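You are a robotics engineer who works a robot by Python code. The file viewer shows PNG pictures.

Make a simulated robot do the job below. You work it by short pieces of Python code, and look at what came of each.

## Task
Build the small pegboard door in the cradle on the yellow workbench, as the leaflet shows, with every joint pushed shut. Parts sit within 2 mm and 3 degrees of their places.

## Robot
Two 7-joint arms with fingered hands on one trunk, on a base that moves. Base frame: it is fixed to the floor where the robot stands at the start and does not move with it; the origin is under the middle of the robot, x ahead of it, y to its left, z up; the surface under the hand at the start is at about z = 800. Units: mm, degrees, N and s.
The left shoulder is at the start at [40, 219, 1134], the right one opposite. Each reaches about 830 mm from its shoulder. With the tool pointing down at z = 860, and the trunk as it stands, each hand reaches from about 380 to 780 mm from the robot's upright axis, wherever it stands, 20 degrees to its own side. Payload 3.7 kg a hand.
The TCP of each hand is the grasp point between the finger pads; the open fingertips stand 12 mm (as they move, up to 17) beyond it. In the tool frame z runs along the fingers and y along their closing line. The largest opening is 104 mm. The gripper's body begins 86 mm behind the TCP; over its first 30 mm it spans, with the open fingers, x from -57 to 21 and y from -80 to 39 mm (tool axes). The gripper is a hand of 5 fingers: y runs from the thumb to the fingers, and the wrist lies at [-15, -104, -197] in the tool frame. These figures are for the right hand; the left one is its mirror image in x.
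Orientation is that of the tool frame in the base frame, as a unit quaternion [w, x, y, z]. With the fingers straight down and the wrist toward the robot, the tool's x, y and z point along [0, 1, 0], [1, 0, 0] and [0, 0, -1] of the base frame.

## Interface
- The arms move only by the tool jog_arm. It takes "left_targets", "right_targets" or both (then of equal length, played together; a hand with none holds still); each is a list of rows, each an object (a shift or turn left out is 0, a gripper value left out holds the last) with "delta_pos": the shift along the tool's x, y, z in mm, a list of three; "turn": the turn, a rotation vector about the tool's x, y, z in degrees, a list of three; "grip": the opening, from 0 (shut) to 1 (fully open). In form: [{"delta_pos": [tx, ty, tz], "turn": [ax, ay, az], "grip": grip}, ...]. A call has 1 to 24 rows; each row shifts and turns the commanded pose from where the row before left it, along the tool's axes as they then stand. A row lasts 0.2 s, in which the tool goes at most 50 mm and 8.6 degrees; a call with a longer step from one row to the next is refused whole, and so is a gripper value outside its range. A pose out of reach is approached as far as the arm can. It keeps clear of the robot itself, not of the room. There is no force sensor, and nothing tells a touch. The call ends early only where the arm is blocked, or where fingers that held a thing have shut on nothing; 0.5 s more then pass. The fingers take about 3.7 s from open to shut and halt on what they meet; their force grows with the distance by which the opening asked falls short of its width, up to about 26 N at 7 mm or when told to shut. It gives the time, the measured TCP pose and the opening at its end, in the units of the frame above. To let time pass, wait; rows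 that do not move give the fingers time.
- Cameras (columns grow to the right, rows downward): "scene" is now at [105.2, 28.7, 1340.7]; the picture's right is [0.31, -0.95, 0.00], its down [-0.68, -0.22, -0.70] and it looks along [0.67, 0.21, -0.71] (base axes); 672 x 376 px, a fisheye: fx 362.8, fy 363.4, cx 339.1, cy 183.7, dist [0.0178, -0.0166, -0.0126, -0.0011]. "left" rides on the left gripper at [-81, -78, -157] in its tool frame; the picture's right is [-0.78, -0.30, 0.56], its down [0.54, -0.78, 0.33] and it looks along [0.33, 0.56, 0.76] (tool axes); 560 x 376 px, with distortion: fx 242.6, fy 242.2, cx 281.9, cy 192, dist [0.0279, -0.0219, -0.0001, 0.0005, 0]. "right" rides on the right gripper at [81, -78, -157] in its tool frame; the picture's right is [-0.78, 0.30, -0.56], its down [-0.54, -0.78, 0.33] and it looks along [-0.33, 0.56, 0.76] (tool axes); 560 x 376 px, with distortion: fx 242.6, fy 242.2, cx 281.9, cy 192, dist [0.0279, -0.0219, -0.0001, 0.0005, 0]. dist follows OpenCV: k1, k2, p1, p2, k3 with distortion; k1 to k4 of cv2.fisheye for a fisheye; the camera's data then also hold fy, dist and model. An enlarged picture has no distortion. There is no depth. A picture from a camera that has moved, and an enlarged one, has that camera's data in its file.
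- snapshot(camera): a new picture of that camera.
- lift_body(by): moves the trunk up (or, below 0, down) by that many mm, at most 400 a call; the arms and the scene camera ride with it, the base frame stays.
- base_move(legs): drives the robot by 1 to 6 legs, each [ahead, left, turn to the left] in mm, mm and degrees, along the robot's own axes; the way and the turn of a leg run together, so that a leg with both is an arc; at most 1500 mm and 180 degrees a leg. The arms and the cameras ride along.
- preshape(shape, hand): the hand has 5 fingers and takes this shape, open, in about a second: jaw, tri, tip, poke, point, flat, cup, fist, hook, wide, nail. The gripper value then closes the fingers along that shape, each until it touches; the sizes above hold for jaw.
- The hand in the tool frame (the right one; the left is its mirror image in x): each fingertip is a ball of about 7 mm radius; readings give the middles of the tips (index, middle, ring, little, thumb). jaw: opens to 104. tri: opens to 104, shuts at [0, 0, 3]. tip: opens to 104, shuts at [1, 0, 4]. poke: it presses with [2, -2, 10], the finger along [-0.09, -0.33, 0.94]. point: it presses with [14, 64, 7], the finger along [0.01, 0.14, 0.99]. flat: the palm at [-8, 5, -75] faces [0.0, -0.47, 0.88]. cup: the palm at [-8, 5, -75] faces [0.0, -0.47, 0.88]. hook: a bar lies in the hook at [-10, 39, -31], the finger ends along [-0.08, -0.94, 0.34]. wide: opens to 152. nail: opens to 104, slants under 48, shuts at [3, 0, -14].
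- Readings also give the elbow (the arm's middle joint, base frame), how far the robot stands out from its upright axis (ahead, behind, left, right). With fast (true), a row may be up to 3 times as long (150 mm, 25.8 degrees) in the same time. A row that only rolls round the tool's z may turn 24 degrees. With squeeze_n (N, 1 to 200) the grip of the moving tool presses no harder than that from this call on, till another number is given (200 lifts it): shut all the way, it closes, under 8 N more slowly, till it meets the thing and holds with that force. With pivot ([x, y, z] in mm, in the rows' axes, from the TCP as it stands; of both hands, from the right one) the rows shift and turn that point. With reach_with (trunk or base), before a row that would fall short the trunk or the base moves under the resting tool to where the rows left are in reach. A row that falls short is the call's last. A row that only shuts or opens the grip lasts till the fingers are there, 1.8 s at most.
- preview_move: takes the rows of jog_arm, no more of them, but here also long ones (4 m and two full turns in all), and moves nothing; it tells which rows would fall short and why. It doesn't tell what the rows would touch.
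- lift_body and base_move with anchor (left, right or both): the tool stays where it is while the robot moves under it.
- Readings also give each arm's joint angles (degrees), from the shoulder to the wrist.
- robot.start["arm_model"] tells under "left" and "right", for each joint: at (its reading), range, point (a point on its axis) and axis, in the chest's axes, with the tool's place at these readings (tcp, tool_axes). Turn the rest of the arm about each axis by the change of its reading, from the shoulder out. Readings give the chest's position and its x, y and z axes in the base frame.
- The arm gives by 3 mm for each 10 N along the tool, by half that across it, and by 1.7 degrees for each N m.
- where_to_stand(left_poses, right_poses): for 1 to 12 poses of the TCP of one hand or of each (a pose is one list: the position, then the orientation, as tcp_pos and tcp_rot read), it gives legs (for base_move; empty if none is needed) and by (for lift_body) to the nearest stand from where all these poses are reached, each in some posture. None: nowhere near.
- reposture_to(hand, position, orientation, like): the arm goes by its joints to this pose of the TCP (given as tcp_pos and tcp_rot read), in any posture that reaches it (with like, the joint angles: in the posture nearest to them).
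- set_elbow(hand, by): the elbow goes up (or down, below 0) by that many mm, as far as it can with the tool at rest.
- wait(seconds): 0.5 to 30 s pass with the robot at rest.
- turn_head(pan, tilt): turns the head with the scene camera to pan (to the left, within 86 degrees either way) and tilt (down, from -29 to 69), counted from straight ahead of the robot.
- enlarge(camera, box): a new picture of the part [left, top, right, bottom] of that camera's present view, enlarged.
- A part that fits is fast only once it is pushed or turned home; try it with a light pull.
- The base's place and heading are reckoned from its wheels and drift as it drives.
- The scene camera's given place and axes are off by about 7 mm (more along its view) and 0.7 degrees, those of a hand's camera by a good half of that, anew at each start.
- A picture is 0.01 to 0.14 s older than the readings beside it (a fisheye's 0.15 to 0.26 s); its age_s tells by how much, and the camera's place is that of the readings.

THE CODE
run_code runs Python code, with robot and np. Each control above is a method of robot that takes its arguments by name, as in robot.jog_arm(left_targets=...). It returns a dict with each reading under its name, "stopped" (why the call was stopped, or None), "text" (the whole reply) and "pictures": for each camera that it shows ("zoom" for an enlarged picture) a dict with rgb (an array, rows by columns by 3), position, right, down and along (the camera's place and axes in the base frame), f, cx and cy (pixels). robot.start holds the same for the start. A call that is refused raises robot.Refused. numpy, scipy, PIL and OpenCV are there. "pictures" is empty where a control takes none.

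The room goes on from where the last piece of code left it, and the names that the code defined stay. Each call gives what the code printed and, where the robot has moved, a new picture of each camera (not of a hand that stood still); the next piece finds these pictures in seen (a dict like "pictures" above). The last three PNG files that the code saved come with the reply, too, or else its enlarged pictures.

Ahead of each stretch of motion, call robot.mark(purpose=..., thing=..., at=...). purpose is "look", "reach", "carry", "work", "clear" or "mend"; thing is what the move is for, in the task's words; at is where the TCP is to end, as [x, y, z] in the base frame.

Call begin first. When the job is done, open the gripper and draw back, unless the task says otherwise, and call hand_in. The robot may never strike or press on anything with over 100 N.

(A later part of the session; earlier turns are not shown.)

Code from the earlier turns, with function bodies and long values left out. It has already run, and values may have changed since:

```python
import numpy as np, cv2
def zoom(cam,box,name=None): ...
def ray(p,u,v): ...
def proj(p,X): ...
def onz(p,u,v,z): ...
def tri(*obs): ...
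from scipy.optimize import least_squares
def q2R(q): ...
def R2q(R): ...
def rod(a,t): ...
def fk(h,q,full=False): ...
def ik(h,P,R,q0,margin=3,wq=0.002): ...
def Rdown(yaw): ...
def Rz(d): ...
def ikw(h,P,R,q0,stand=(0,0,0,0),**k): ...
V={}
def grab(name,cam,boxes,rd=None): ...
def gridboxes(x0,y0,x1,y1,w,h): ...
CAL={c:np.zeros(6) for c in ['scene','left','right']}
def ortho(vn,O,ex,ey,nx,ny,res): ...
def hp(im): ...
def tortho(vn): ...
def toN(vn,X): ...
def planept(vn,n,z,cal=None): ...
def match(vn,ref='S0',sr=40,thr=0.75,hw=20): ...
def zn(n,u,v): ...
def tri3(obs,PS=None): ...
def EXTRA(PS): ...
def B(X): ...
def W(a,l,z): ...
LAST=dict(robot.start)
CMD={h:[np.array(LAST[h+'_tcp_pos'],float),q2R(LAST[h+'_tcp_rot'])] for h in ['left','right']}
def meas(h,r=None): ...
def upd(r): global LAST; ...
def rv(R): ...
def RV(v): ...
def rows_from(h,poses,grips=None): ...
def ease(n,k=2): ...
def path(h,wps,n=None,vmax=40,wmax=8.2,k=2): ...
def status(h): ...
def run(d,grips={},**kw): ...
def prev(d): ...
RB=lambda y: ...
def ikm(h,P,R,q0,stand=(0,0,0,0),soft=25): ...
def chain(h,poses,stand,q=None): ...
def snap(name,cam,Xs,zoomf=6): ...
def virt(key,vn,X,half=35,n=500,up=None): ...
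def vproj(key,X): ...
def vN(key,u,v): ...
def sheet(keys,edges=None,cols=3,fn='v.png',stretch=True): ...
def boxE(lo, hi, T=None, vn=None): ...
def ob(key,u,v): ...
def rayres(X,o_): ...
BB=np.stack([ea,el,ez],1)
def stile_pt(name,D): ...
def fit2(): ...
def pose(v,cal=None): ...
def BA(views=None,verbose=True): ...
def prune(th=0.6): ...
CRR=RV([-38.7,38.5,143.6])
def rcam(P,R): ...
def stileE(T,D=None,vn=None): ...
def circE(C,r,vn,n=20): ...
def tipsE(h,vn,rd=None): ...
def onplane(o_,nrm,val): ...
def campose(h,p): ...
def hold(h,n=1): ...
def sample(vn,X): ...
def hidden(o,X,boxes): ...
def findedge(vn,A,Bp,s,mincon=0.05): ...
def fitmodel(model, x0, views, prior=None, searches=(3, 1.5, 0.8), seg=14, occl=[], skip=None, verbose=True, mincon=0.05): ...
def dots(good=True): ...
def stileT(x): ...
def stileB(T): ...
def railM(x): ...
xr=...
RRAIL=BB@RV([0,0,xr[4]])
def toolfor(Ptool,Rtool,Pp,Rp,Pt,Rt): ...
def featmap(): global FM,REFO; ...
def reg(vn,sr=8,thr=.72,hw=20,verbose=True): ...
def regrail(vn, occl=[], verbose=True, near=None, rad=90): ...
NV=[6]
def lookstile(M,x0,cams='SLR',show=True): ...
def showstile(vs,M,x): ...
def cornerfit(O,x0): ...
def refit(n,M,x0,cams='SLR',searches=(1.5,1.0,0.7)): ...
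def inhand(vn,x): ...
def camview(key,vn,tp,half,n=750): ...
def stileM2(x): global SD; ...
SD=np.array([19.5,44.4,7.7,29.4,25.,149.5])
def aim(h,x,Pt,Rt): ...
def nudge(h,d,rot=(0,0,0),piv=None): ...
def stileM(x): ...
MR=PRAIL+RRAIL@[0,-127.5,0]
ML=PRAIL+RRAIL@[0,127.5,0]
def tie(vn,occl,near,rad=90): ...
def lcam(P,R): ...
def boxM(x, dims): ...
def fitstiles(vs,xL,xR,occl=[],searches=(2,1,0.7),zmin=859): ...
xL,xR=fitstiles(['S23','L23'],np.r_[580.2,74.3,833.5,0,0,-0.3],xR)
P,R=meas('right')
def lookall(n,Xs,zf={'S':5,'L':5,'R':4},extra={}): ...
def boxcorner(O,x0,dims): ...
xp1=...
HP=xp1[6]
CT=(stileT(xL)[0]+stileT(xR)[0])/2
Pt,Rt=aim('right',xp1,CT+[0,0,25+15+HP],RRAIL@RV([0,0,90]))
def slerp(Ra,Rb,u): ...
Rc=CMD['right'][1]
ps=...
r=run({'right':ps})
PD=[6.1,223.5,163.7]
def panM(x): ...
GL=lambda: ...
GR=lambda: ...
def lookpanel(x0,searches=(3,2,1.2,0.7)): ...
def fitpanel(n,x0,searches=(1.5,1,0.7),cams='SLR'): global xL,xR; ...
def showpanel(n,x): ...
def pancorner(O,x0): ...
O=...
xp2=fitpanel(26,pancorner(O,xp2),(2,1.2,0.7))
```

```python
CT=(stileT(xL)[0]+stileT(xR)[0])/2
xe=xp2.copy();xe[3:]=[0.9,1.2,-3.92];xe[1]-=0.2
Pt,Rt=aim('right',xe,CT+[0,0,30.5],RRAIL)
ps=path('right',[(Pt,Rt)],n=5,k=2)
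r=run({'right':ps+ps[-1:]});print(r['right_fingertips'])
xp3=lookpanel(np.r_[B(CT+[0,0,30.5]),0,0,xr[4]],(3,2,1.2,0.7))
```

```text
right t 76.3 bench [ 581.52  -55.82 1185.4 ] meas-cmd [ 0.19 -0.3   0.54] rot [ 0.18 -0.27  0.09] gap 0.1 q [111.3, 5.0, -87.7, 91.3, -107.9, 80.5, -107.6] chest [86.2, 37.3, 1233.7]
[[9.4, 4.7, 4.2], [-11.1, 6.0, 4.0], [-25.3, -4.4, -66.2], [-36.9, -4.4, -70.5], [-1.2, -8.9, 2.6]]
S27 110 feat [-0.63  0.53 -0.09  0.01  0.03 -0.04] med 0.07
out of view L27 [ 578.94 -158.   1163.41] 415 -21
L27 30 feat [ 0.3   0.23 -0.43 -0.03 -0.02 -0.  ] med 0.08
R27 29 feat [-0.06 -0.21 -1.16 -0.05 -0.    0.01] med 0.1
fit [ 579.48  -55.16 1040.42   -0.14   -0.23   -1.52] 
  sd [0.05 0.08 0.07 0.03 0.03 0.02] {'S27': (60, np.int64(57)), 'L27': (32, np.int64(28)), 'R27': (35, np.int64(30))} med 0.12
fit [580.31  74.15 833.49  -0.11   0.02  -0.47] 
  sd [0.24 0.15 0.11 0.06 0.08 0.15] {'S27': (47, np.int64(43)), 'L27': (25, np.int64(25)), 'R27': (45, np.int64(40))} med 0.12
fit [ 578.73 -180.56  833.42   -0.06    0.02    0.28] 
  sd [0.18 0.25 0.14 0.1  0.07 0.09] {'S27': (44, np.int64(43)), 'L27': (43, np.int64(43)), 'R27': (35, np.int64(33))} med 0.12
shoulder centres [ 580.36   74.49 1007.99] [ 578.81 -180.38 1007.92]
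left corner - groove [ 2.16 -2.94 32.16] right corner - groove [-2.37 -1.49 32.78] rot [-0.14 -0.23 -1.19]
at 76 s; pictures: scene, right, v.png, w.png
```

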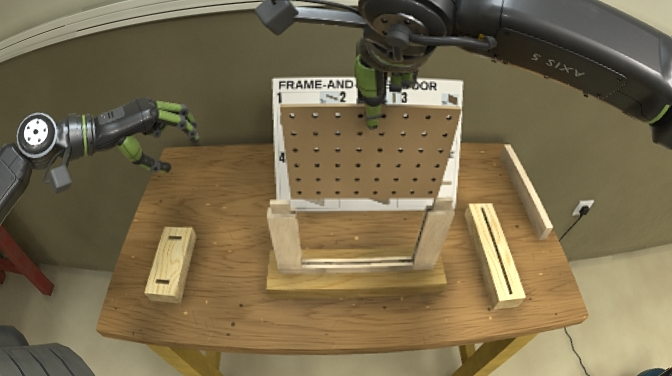

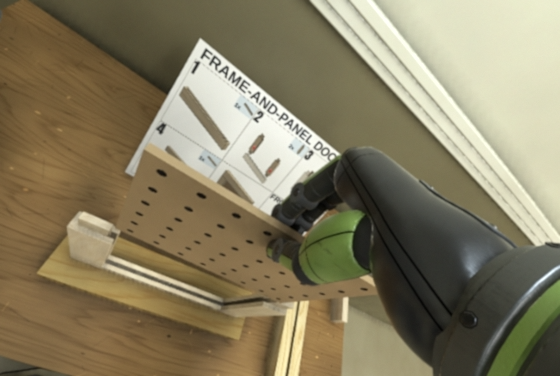

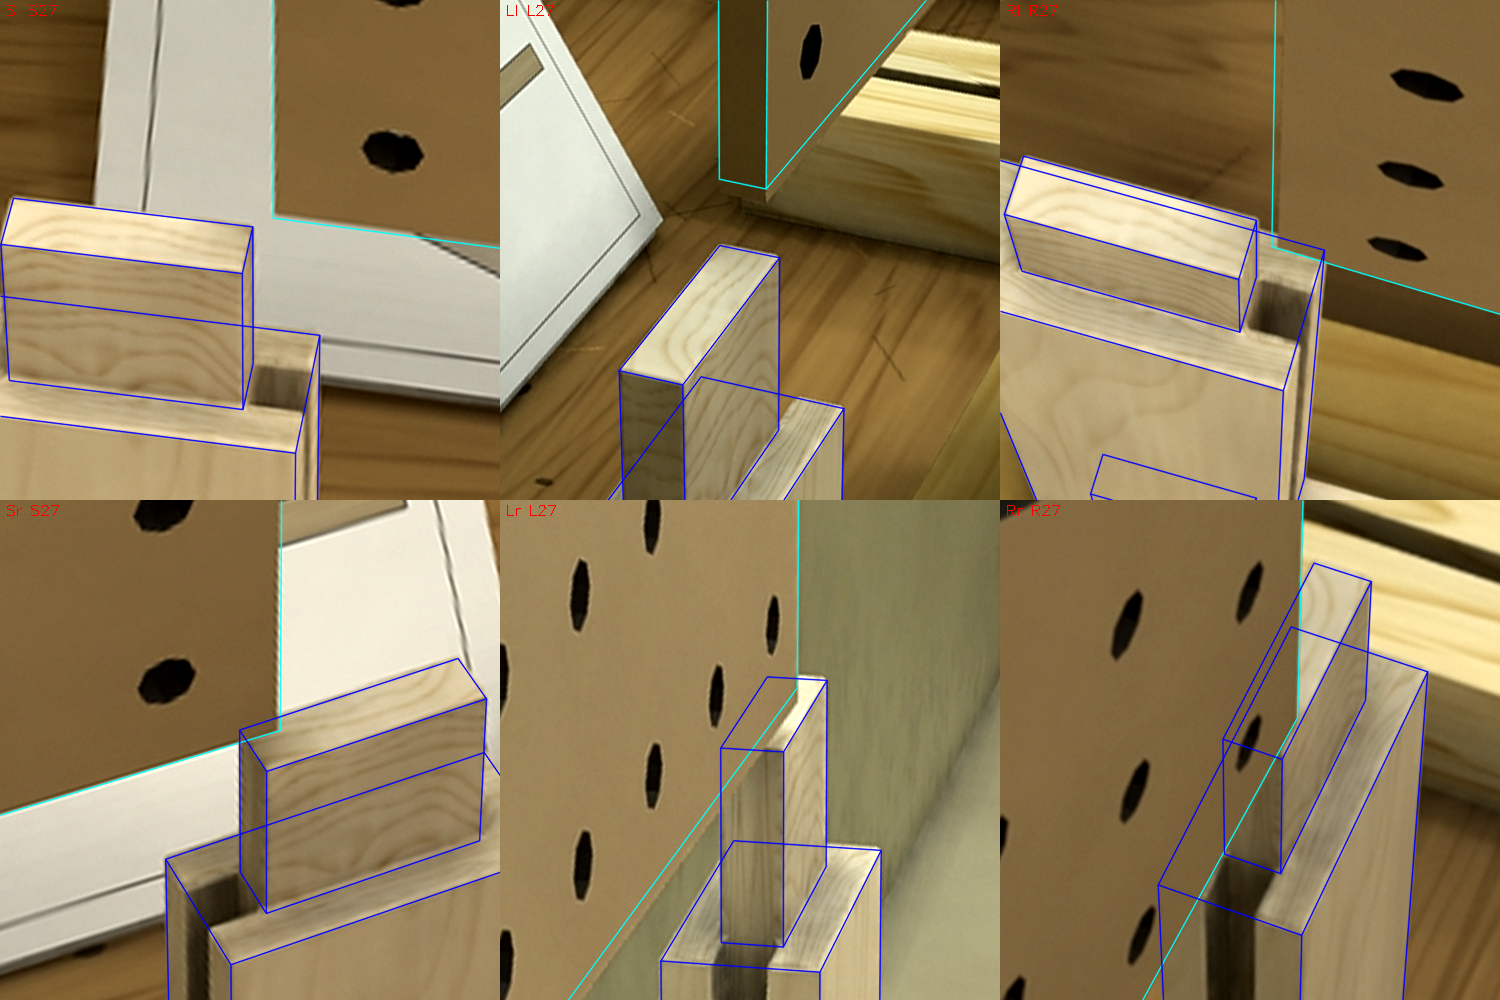

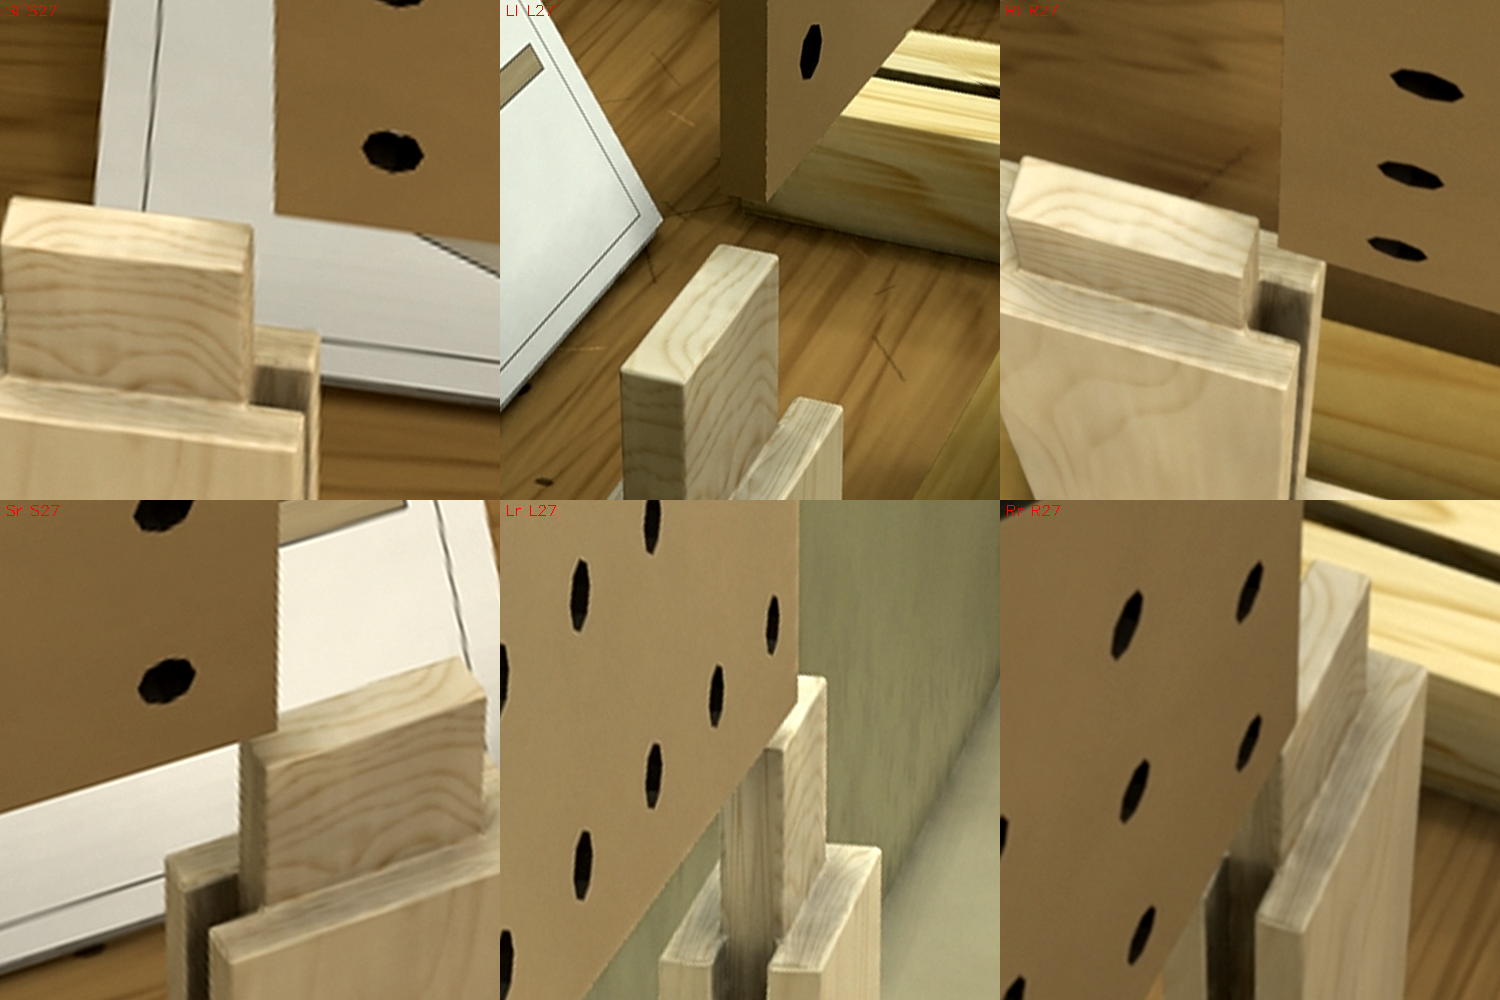

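```python
O=[((-1,1,0),ob('Sl',274,212)),((-1,1,0),ob('Ll',766,202)),((-1,1,0),ob('Rl',1278,247)),((-1,-1,0),ob('Sr',278,731)),((-1,-1,0),ob('Lr',797,701)),((-1,-1,0),ob('Rr',1296,722))]
xc=pancorner(O,xp3)
for i in (0,3): X,e=tri3(dict([o for s,o in O[i:i+3]]));print(B(X),np.linalg.norm(e,axis=1))
def panM2(x):
    PD[:]=x[6:9];return panM(x[:6])
P,R=meas('right')
def sk(vn,X):
    t=R.T@(X-P);return (t[2]<0 and -70<t[0]<30) or (vn[0]=='R' and t[0]<-60 and t[2]<110)
xx=fitmodel(panM2,np.r_[xc,6.1,223.5,164.5],['S27','L27','R27'],prior=[5,5,5,3,3,3,1,1,2],searches=(1.2,1,0.7),skip=sk,occl=stileB(stileT(xL))+stileB(stileT(xR)))
PD[:]=xx[6:];xp3=xx[:6];showpanel(27,xp3)
for k,vn in zip('abc',['R27','L27','S27']): virt(k,vn,P-[0,0,65],135)
sheet('abc',[(lambda vn:boxE(*panM(xp3)[1][0],vn),(0,255,255)),(dots(),(0,255,0)),(dots(False),(255,0,0))],fn='w.png')
```

```text
corner fit [ 579.95  -55.36 1039.16   -0.11   -0.3    -1.58] 0.35
[ 580.     56.4  1038.92] [1.09 0.93 0.47]
[ 573.78 -166.9  1039.39] [0.59 0.54 0.14]
fit [ 579.31  -55.02 1040.78   -0.16   -0.18   -1.58    6.02  222.96  163.3 ] 
  sd [0.06 0.06 0.11 0.03 0.05 0.03 0.08 0.1  0.16] {'S27': (60, np.int64(60)), 'L27': (32, np.int64(28)), 'R27': (38, np.int64(28))} med 0.06
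left corner - groove [ 2.11 -3.08 32.49] right corner - groove [-2.66 -1.08 33.16] rot [-0.16 -0.18 -1.25]
at 76 s; pictures: v.png, w.png
```

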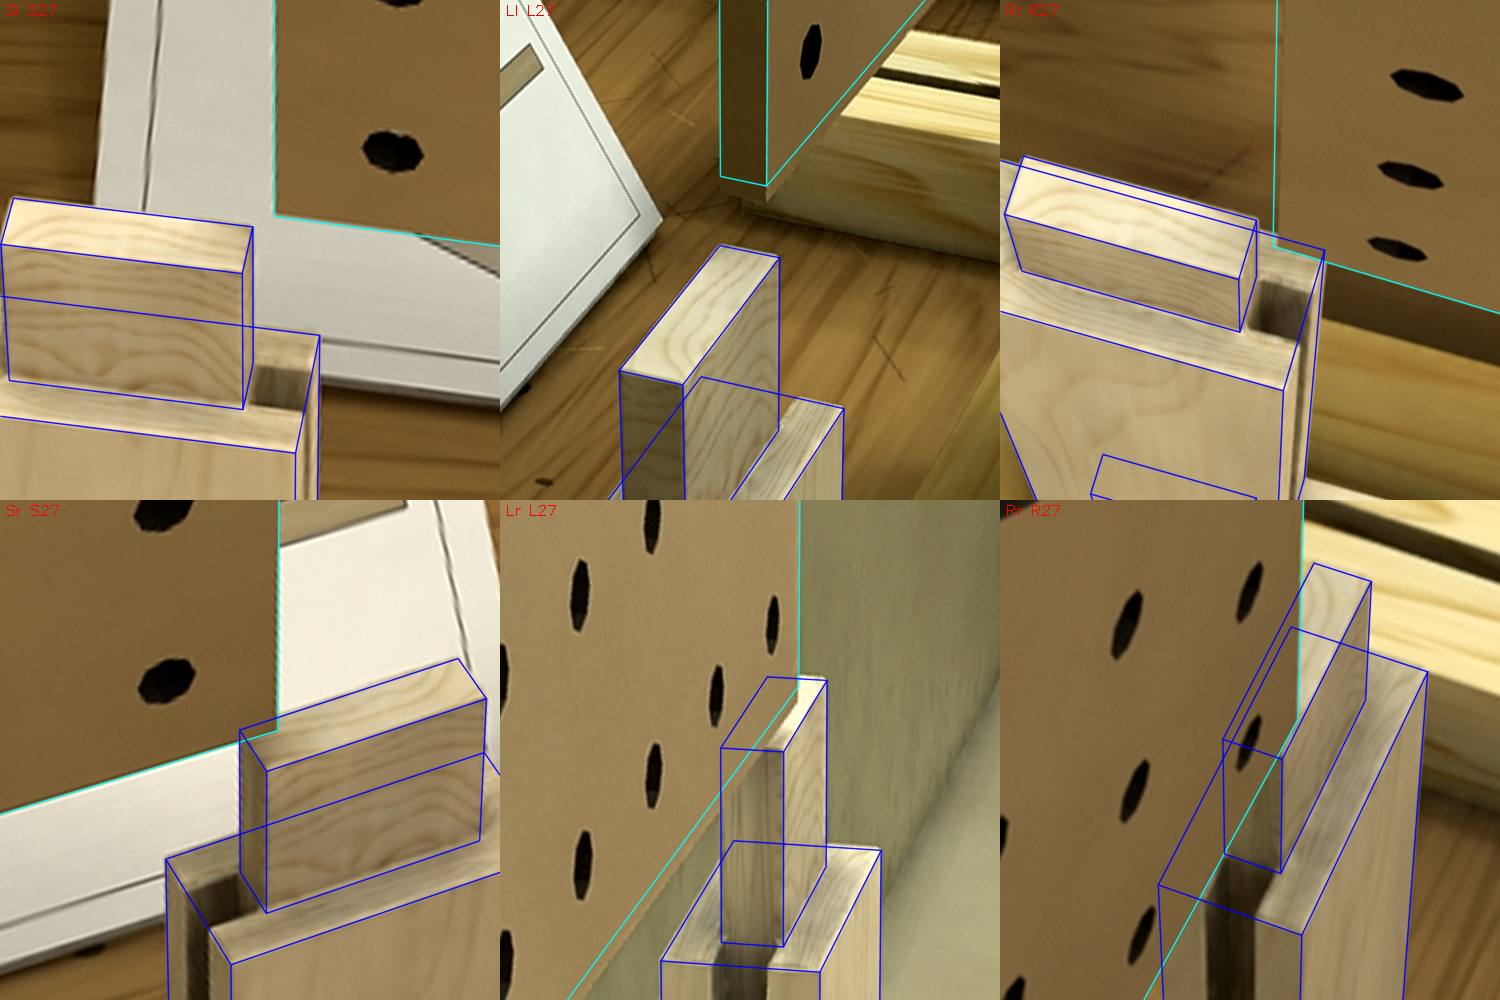

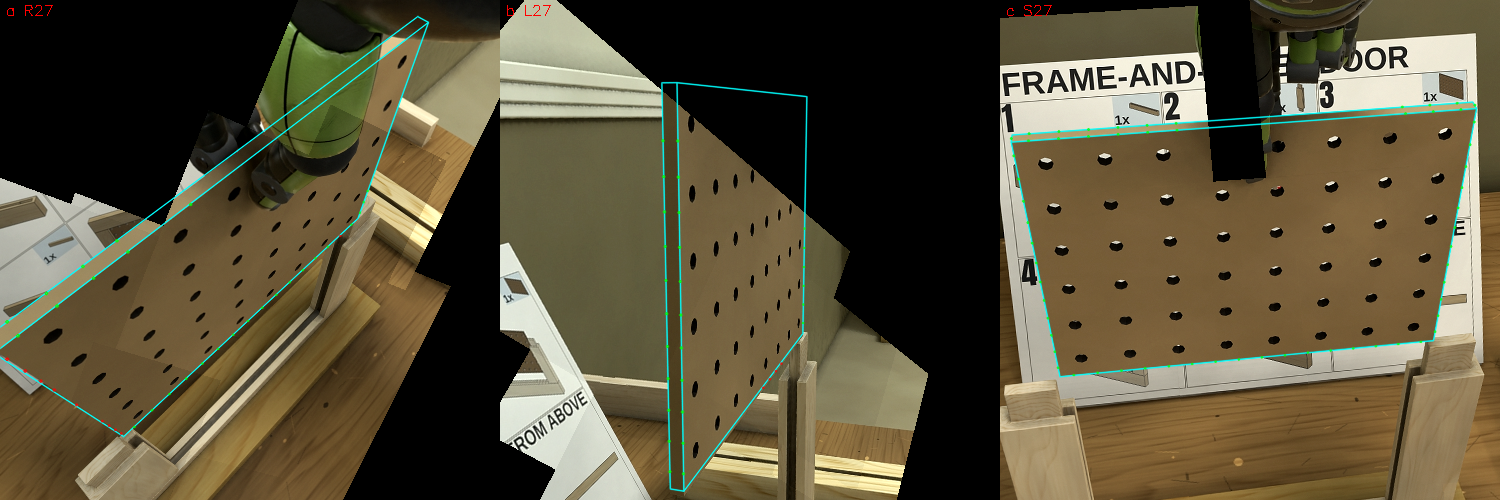

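```python
r=upd(robot.wait(seconds=0.5));status('right')
PD[:]=[6.05,223.2,163.4]
xp4=lookpanel(xp3+[0,-0.3,-1.8,0,0,0],(2,1.2,0.7))
```

```text
right t 76.8 bench [ 581.57  -55.41 1185.3 ] meas-cmd [0.24 0.11 0.44] rot [ 0.18 -0.27  0.09] gap 0.1 q [111.3, 4.9, -87.6, 91.2, -107.9, 80.5, -107.6] chest [86.2, 37.5, 1233.7]
S28 110 feat [-0.55  0.21 -0.06 -0.02  0.03 -0.04] med 0.06
out of view L28 [ 576.04 -159.94 1164.26] 418 -23
L28 29 feat [ 0.26  0.23 -0.38 -0.04 -0.01  0.  ] med 0.08
R28 26 feat [ 0.01  0.02 -0.37 -0.01 -0.04 -0.05] med 0.06
fit [ 579.58  -54.97 1039.15   -0.19   -0.06   -1.61] 
  sd [0.05 0.07 0.07 0.03 0.03 0.02] {'S28': (60, np.int64(60)), 'L28': (44, np.int64(41)), 'R28': (40, np.int64(38))} med 0.15
fit [580.34  74.13 833.66  -0.14  -0.02  -0.47] 
  sd [0.25 0.15 0.11 0.06 0.08 0.16] {'S28': (47, np.int64(46)), 'L28': (25, np.int64(25)), 'R28': (45, np.int64(42))} med 0.13
fit [ 578.74 -180.62  833.61   -0.1    -0.      0.26] 
  sd [0.19 0.25 0.15 0.1  0.07 0.1 ] {'S28': (44, np.int64(43)), 'L28': (43, np.int64(43)), 'R28': (35, np.int64(34))} med 0.11
shoulder centres [ 580.27   74.55 1008.16] [ 578.73 -180.3  1008.11]
left corner - groove [ 2.52 -2.97 30.63] right corner - groove [-2.37 -1.22 31.42] rot [-0.19 -0.06 -1.28]
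at 77 s; pictures: scene, v.png, w.png
```

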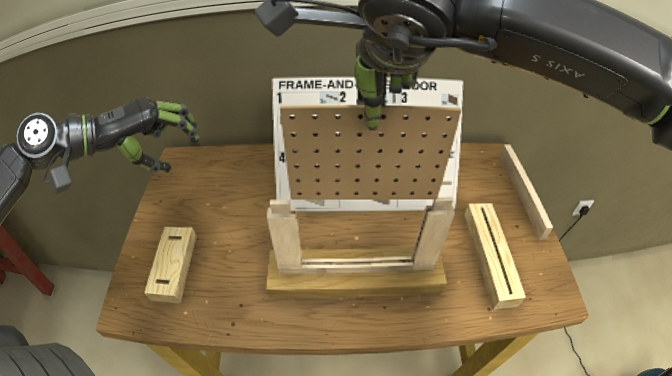

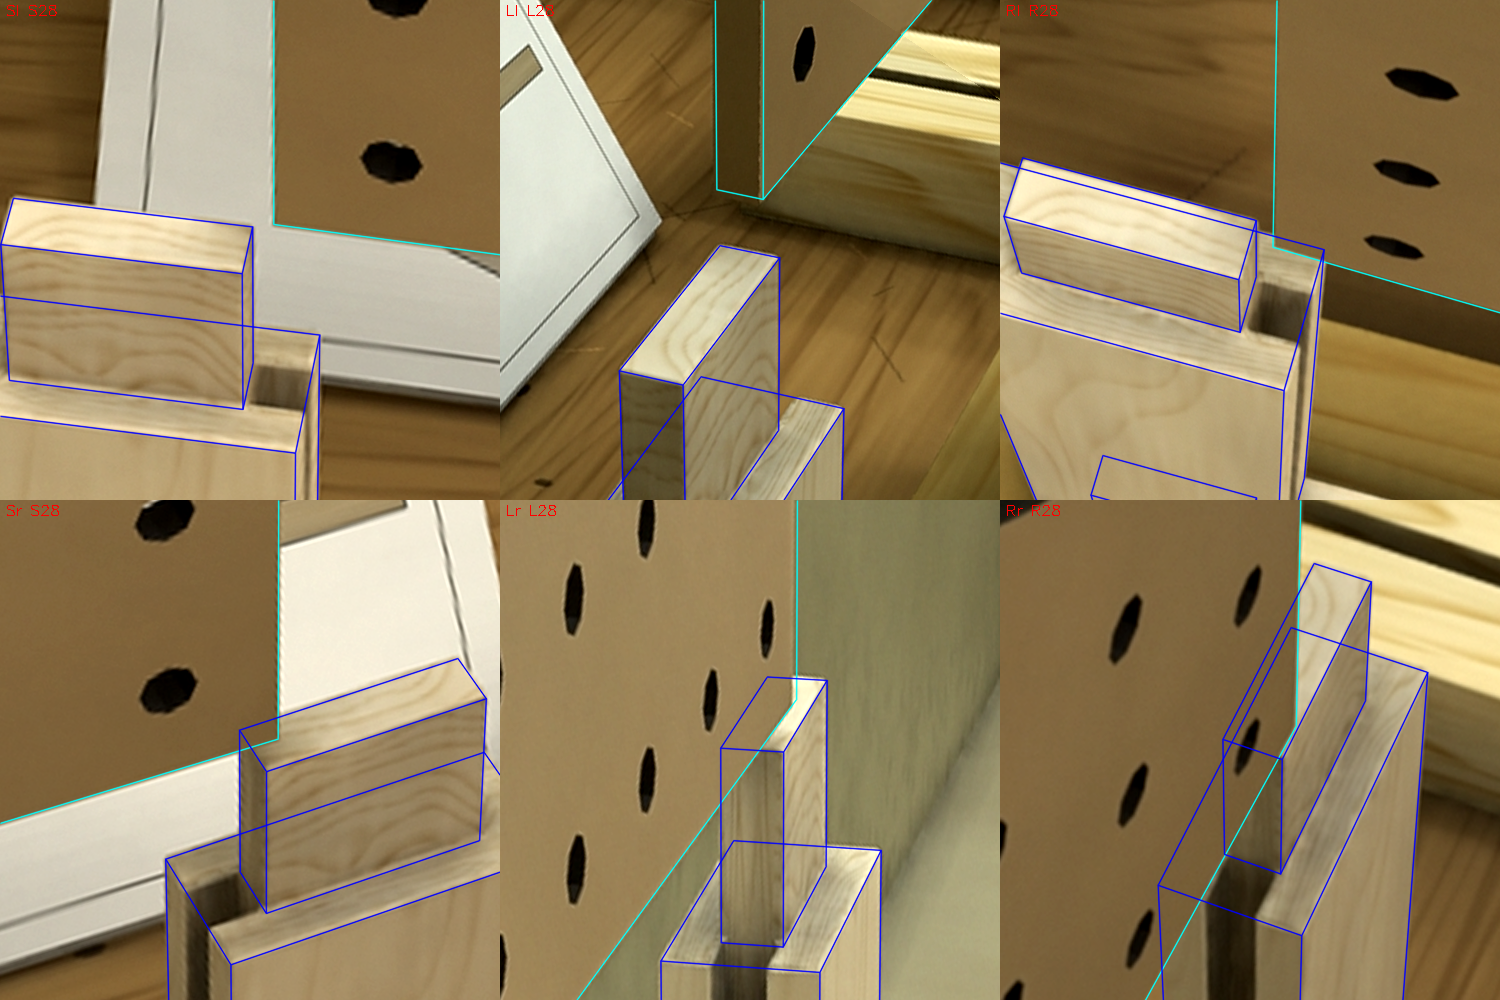

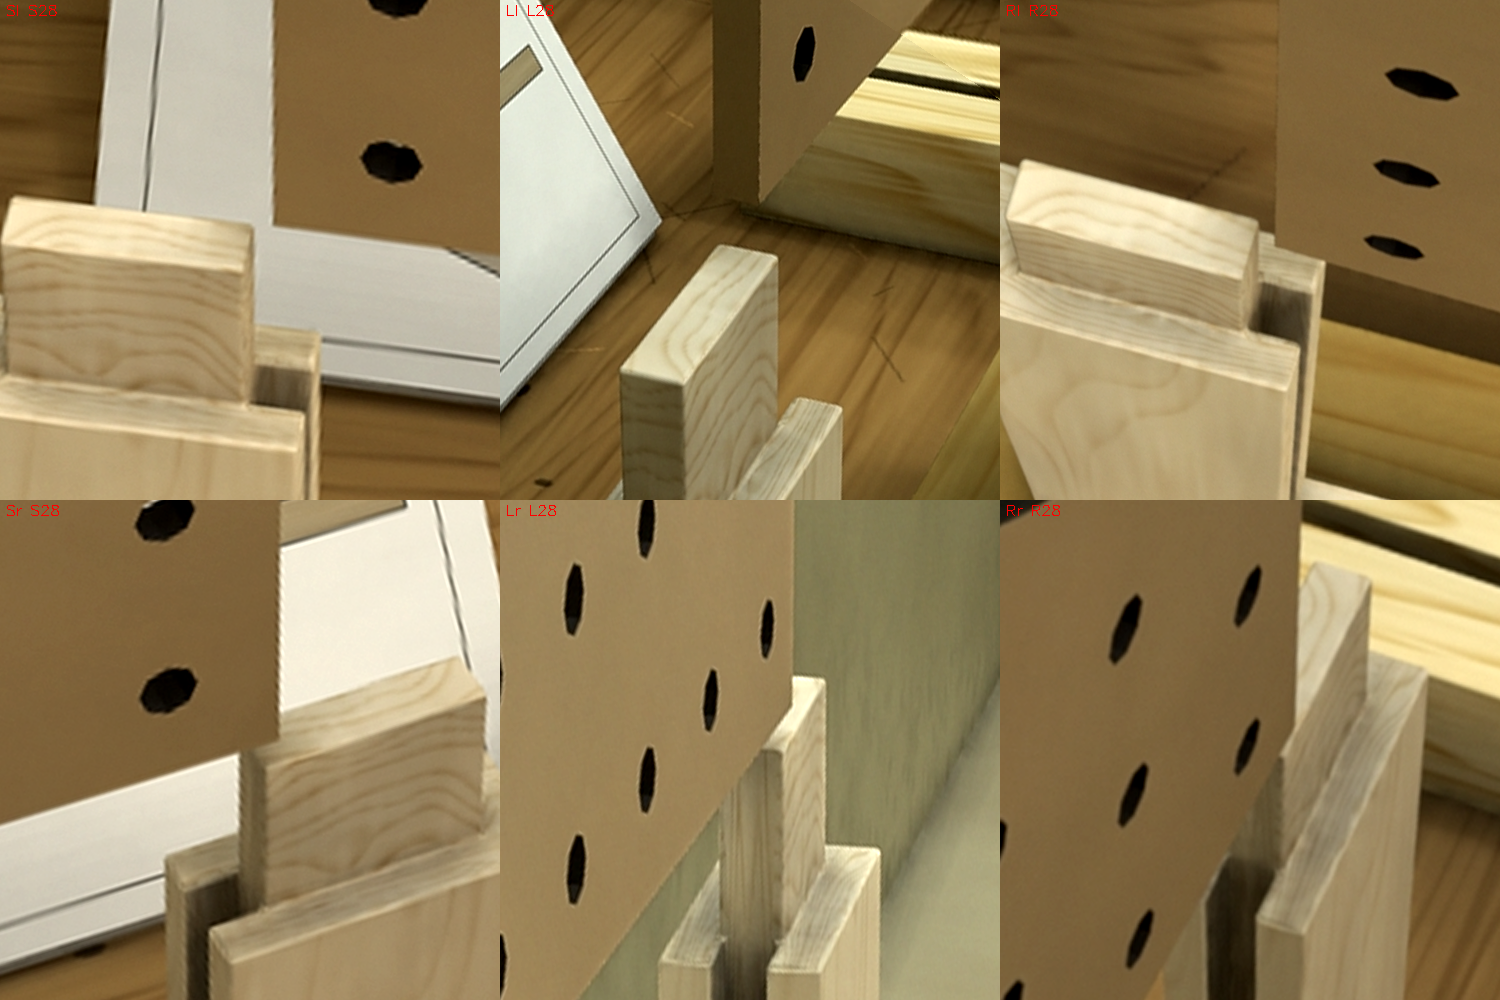

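```python
r=run({'right':path('right',[nudge('right',(-0.3,2.1,-3.5),(0,0,1.28),W(*xp4[:3]))],n=3,k=1)})
r=upd(robot.wait(seconds=0.5))
xp5=lookpanel(xp4+[-0.2,2.1,-3.5,0,0,1.28],(2.5,2,1.2,0.7))
```

```text
right t 77.7 bench [ 579.5   -51.77 1183.6 ] meas-cmd [-1.54  1.62  2.24] rot [-0.4  -0.06  0.1 ] gap 0.1 q [111.1, 4.7, -87.8, 91.3, -107.9, 80.1, -108.7] chest [86.3, 37.5, 1233.7]
S29 110 feat [-0.43  0.19 -0.05 -0.02  0.02 -0.03] med 0.06
L29 30 feat [ 0.33  0.32 -0.31 -0.03 -0.02  0.  ] med 0.07
R29 29 feat [ 0.09  0.01 -0.43 -0.02  0.06 -0.  ] med 0.08
fit [ 577.56  -56.62 1036.45   -1.63    0.37   -2.03] 
  sd [0.04 0.07 0.06 0.03 0.03 0.02] {'S29': (60, np.int64(60)), 'L29': (46, np.int64(43)), 'R29': (34, np.int64(29))} med 0.08
fit [580.33  74.13 833.61  -0.14  -0.02  -0.51] 
  sd [0.25 0.15 0.11 0.06 0.08 0.16] {'S29': (47, np.int64(46)), 'L29': (25, np.int64(25)), 'R29': (44, np.int64(40))} med 0.13
fit [ 578.89 -180.67  833.55   -0.11   -0.06    0.26] 
  sd [0.2  0.26 0.16 0.1  0.08 0.1 ] {'S29': (43, np.int64(42)), 'L29': (37, np.int64(37)), 'R29': (32, np.int64(31))} med 0.12
shoulder centres [ 580.29   74.55 1008.11] [ 578.72 -180.33 1008.05]
left corner - groove [ 1.31 -4.68 25.16] right corner - groove [-5.19 -2.77 31.59] rot [-1.63  0.37 -1.7 ]
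at 78 s; pictures: scene, right, v.png, w.png
```

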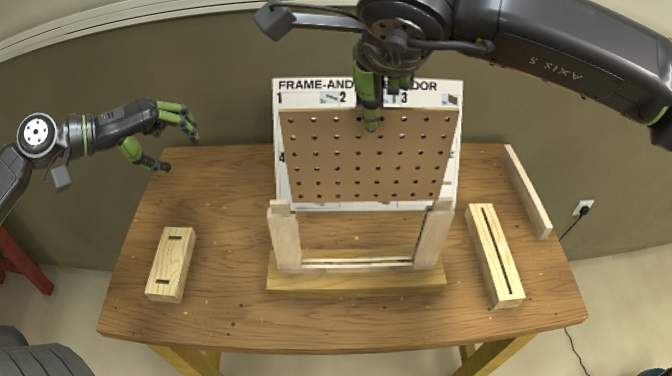

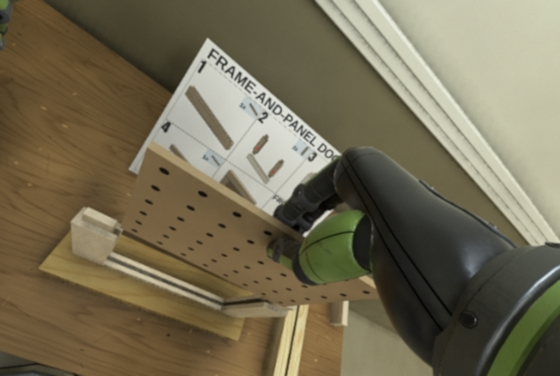

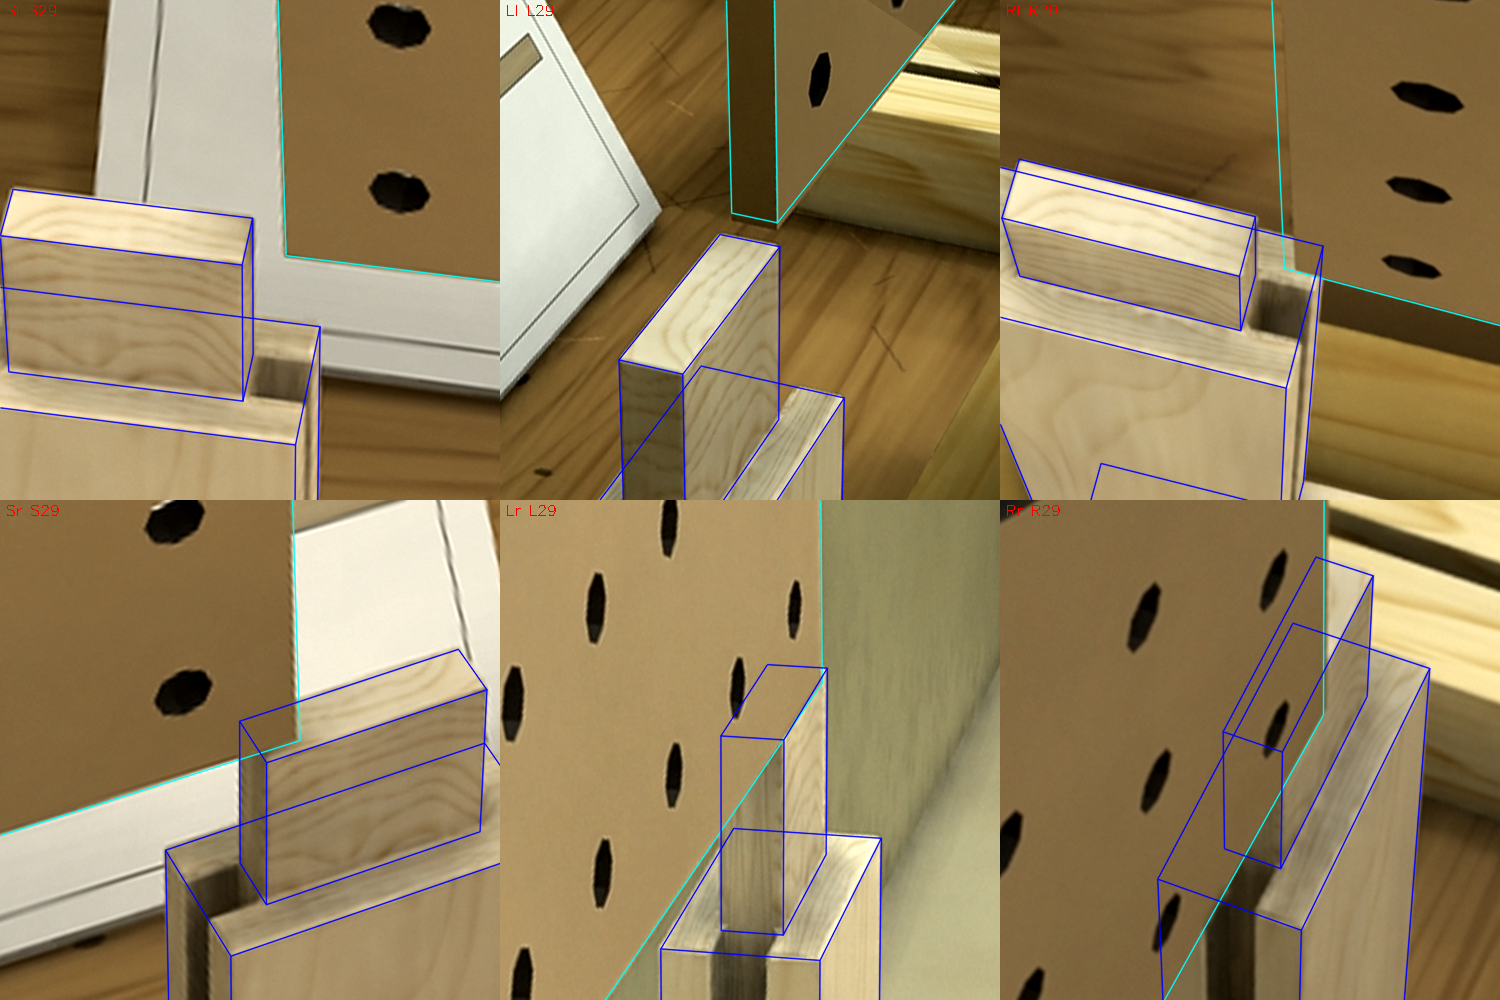

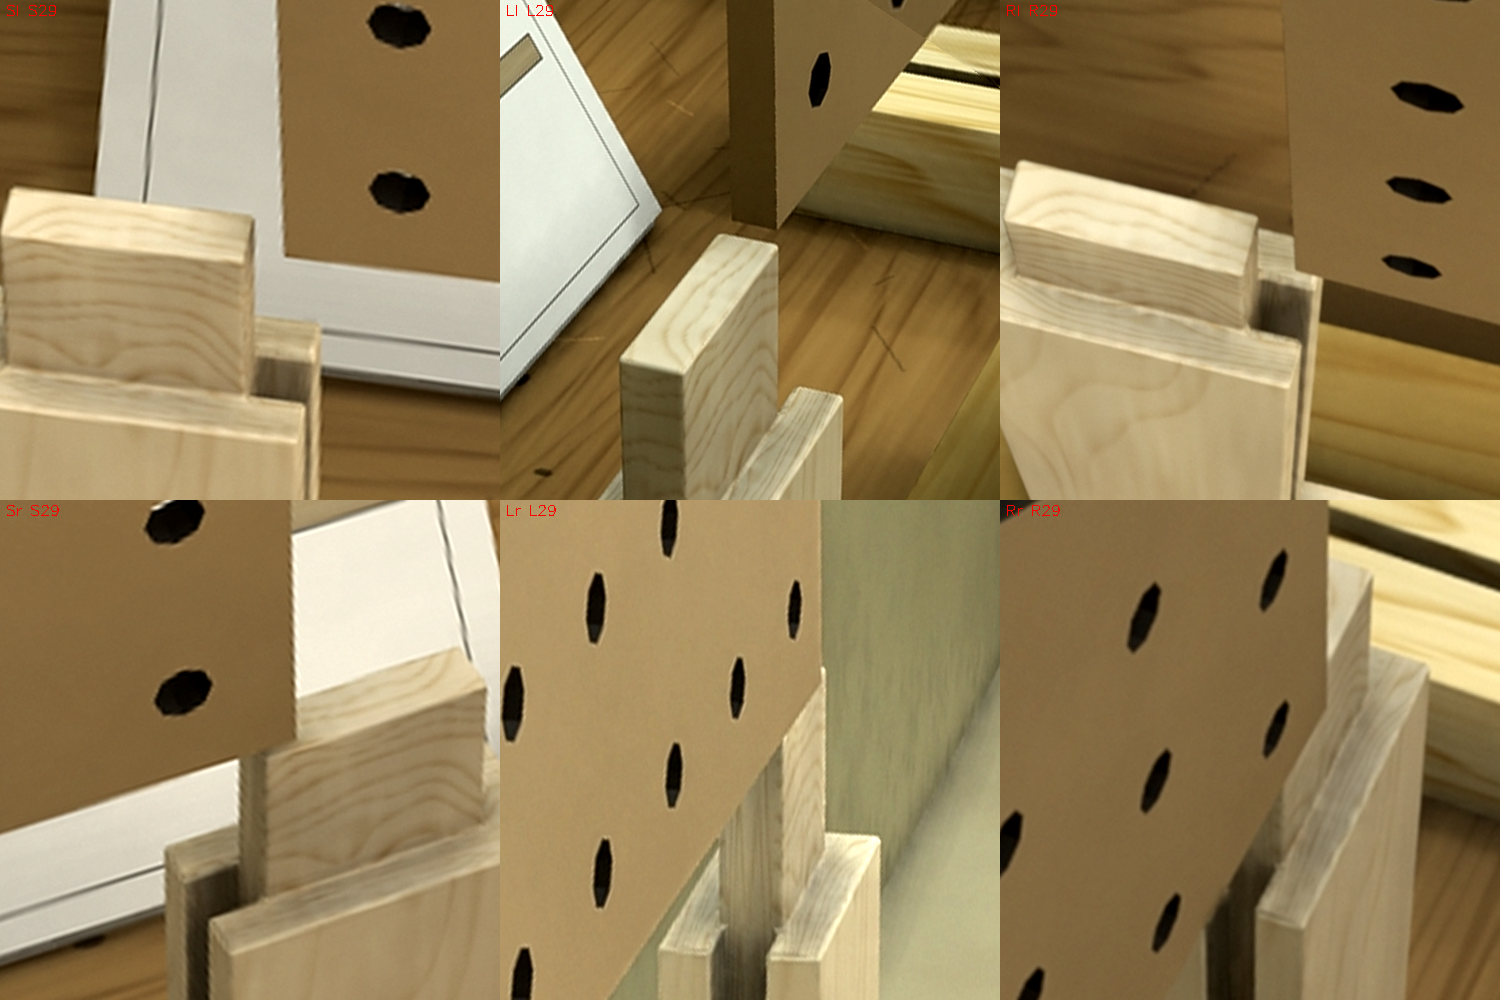

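```python
print(LAST['right_fingertips']);status('right')
r=upd(robot.wait(seconds=1.5));status('right');print(r['right_fingertips'])
xp6=lookpanel(xp5,(2.5,2,1.2,0.7))
def inhandP(n,x):
    o,Rc=pose('R%d'%n);Rt=Rc@RV(CAL['right'][3:]).T@CRR.T;Pt=o-V['R%d'%n]['R']@CAL['right'][:3]-Rt@[81.5,-78,-159.7]
    T=panM(x)[1][0][2];Rb=Rt@RB(0).T@BB
    return 'tcp',B(Pt),B(rv(Rt@RB(0).T)),'grip point in panel',T[1].T@(Pt-T[0]),'rel rot',rv(Rb.T@T[1])
for n,x in ((26,xp2),(28,xp4),(29,xp5),(30,xp6)): print(n,*inhandP(n,x))
P,R=meas('right')
snap('S30','scene',[P],6);snap('R30','right',[P],3)
virt('a','S30',P+[0,0,10],45,750);virt('b','R30',P+[0,0,10],45,750);sheet('ab',fn='w.png')
```

```text
[[7.0, 5.6, 4.9], [-11.1, 6.2, 2.8], [-25.3, -4.4, -66.2], [-36.9, -4.4, -70.5], [-1.2, -8.9, 2.6]]
right t 78.2 bench [ 579.54  -51.36 1183.7 ] meas-cmd [-1.5   2.03  2.34] rot [-0.24 -0.09  0.11] gap 0.1 q [111.1, 4.7, -87.8, 91.2, -107.9, 80.0, -108.7] chest [86.2, 37.5, 1233.7]
right t 79.7 bench [ 579.6   -51.49 1183.8 ] meas-cmd [-1.44  1.9   2.44] rot [-0.24 -0.09  0.11] gap 0.1 q [111.1, 4.7, -87.8, 91.2, -107.9, 80.0, -108.7] chest [86.2, 37.5, 1233.7]
[[7.0, 5.6, 4.9], [-11.1, 6.2, 2.8], [-25.3, -4.4, -66.2], [-36.9, -4.4, -70.5], [-1.2, -8.9, 2.6]]
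S30 110 feat [-0.05  0.54 -0.2   0.01  0.   -0.02] med 0.07
out of view L30 [ 574.72 -157.97 1164.4 ] 418 -24
L30 30 feat [ 0.18  0.13 -0.44 -0.05 -0.01  0.  ] med 0.07
R30 27 feat [ 0.09 -0.15 -0.32 -0.04  0.06 -0.02] med 0.09
fit [ 577.59  -58.08 1036.19   -1.95    0.46   -2.12] 
  sd [0.04 0.06 0.07 0.03 0.03 0.02] {'S30': (59, np.int64(56)), 'L30': (48, np.int64(47)), 'R30': (38, np.int64(37))} med 0.1
fit [580.22  74.19 833.59  -0.1    0.03  -0.54] 
  sd [0.25 0.15 0.11 0.06 0.09 0.17] {'S30': (47, np.int64(46)), 'L30': (25, np.int64(25)), 'R30': (44, np.int64(43))} med 0.15
fit [ 578.85 -180.65  833.34   -0.04   -0.01    0.27] 
  sd [0.2  0.26 0.15 0.1  0.08 0.09] {'S30': (44, np.int64(43)), 'L30': (37, np.int64(36)), 'R30': (31, np.int64(31))} med 0.12
shoulder centres [ 580.31   74.49 1008.09] [ 578.82 -180.54 1007.84]
left corner - groove [ 1.48 -6.11 24.27] right corner - groove [-5.44 -4.   32.17] rot [-1.95  0.46 -1.79]
26 tcp [ 584.9   -53.96 1192.76] [-0.34 -2.63 -6.64] grip point in panel [  1.66  -1.67 146.62] rel rot [1.25 4.02 2.7 ]
28 tcp [ 581.66  -56.07 1185.37] [-0.86 -4.05 -3.3 ] grip point in panel [  2.27  -1.52 146.21] rel rot [0.61 3.99 1.7 ]
29 tcp [ 580.95  -53.87 1182.47] [-1.35 -3.86 -1.98] grip point in panel [  2.42  -1.3  146.06] rel rot [-0.35  4.22  0.01]
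30 tcp [ 581.09  -53.85 1182.44] [-1.36 -3.85 -1.99] grip point in panel [  2.26  -0.66 146.34] rel rot [-0.67  4.3  -0.06]
at 80 s; pictures: scene, v.png, w.png
```

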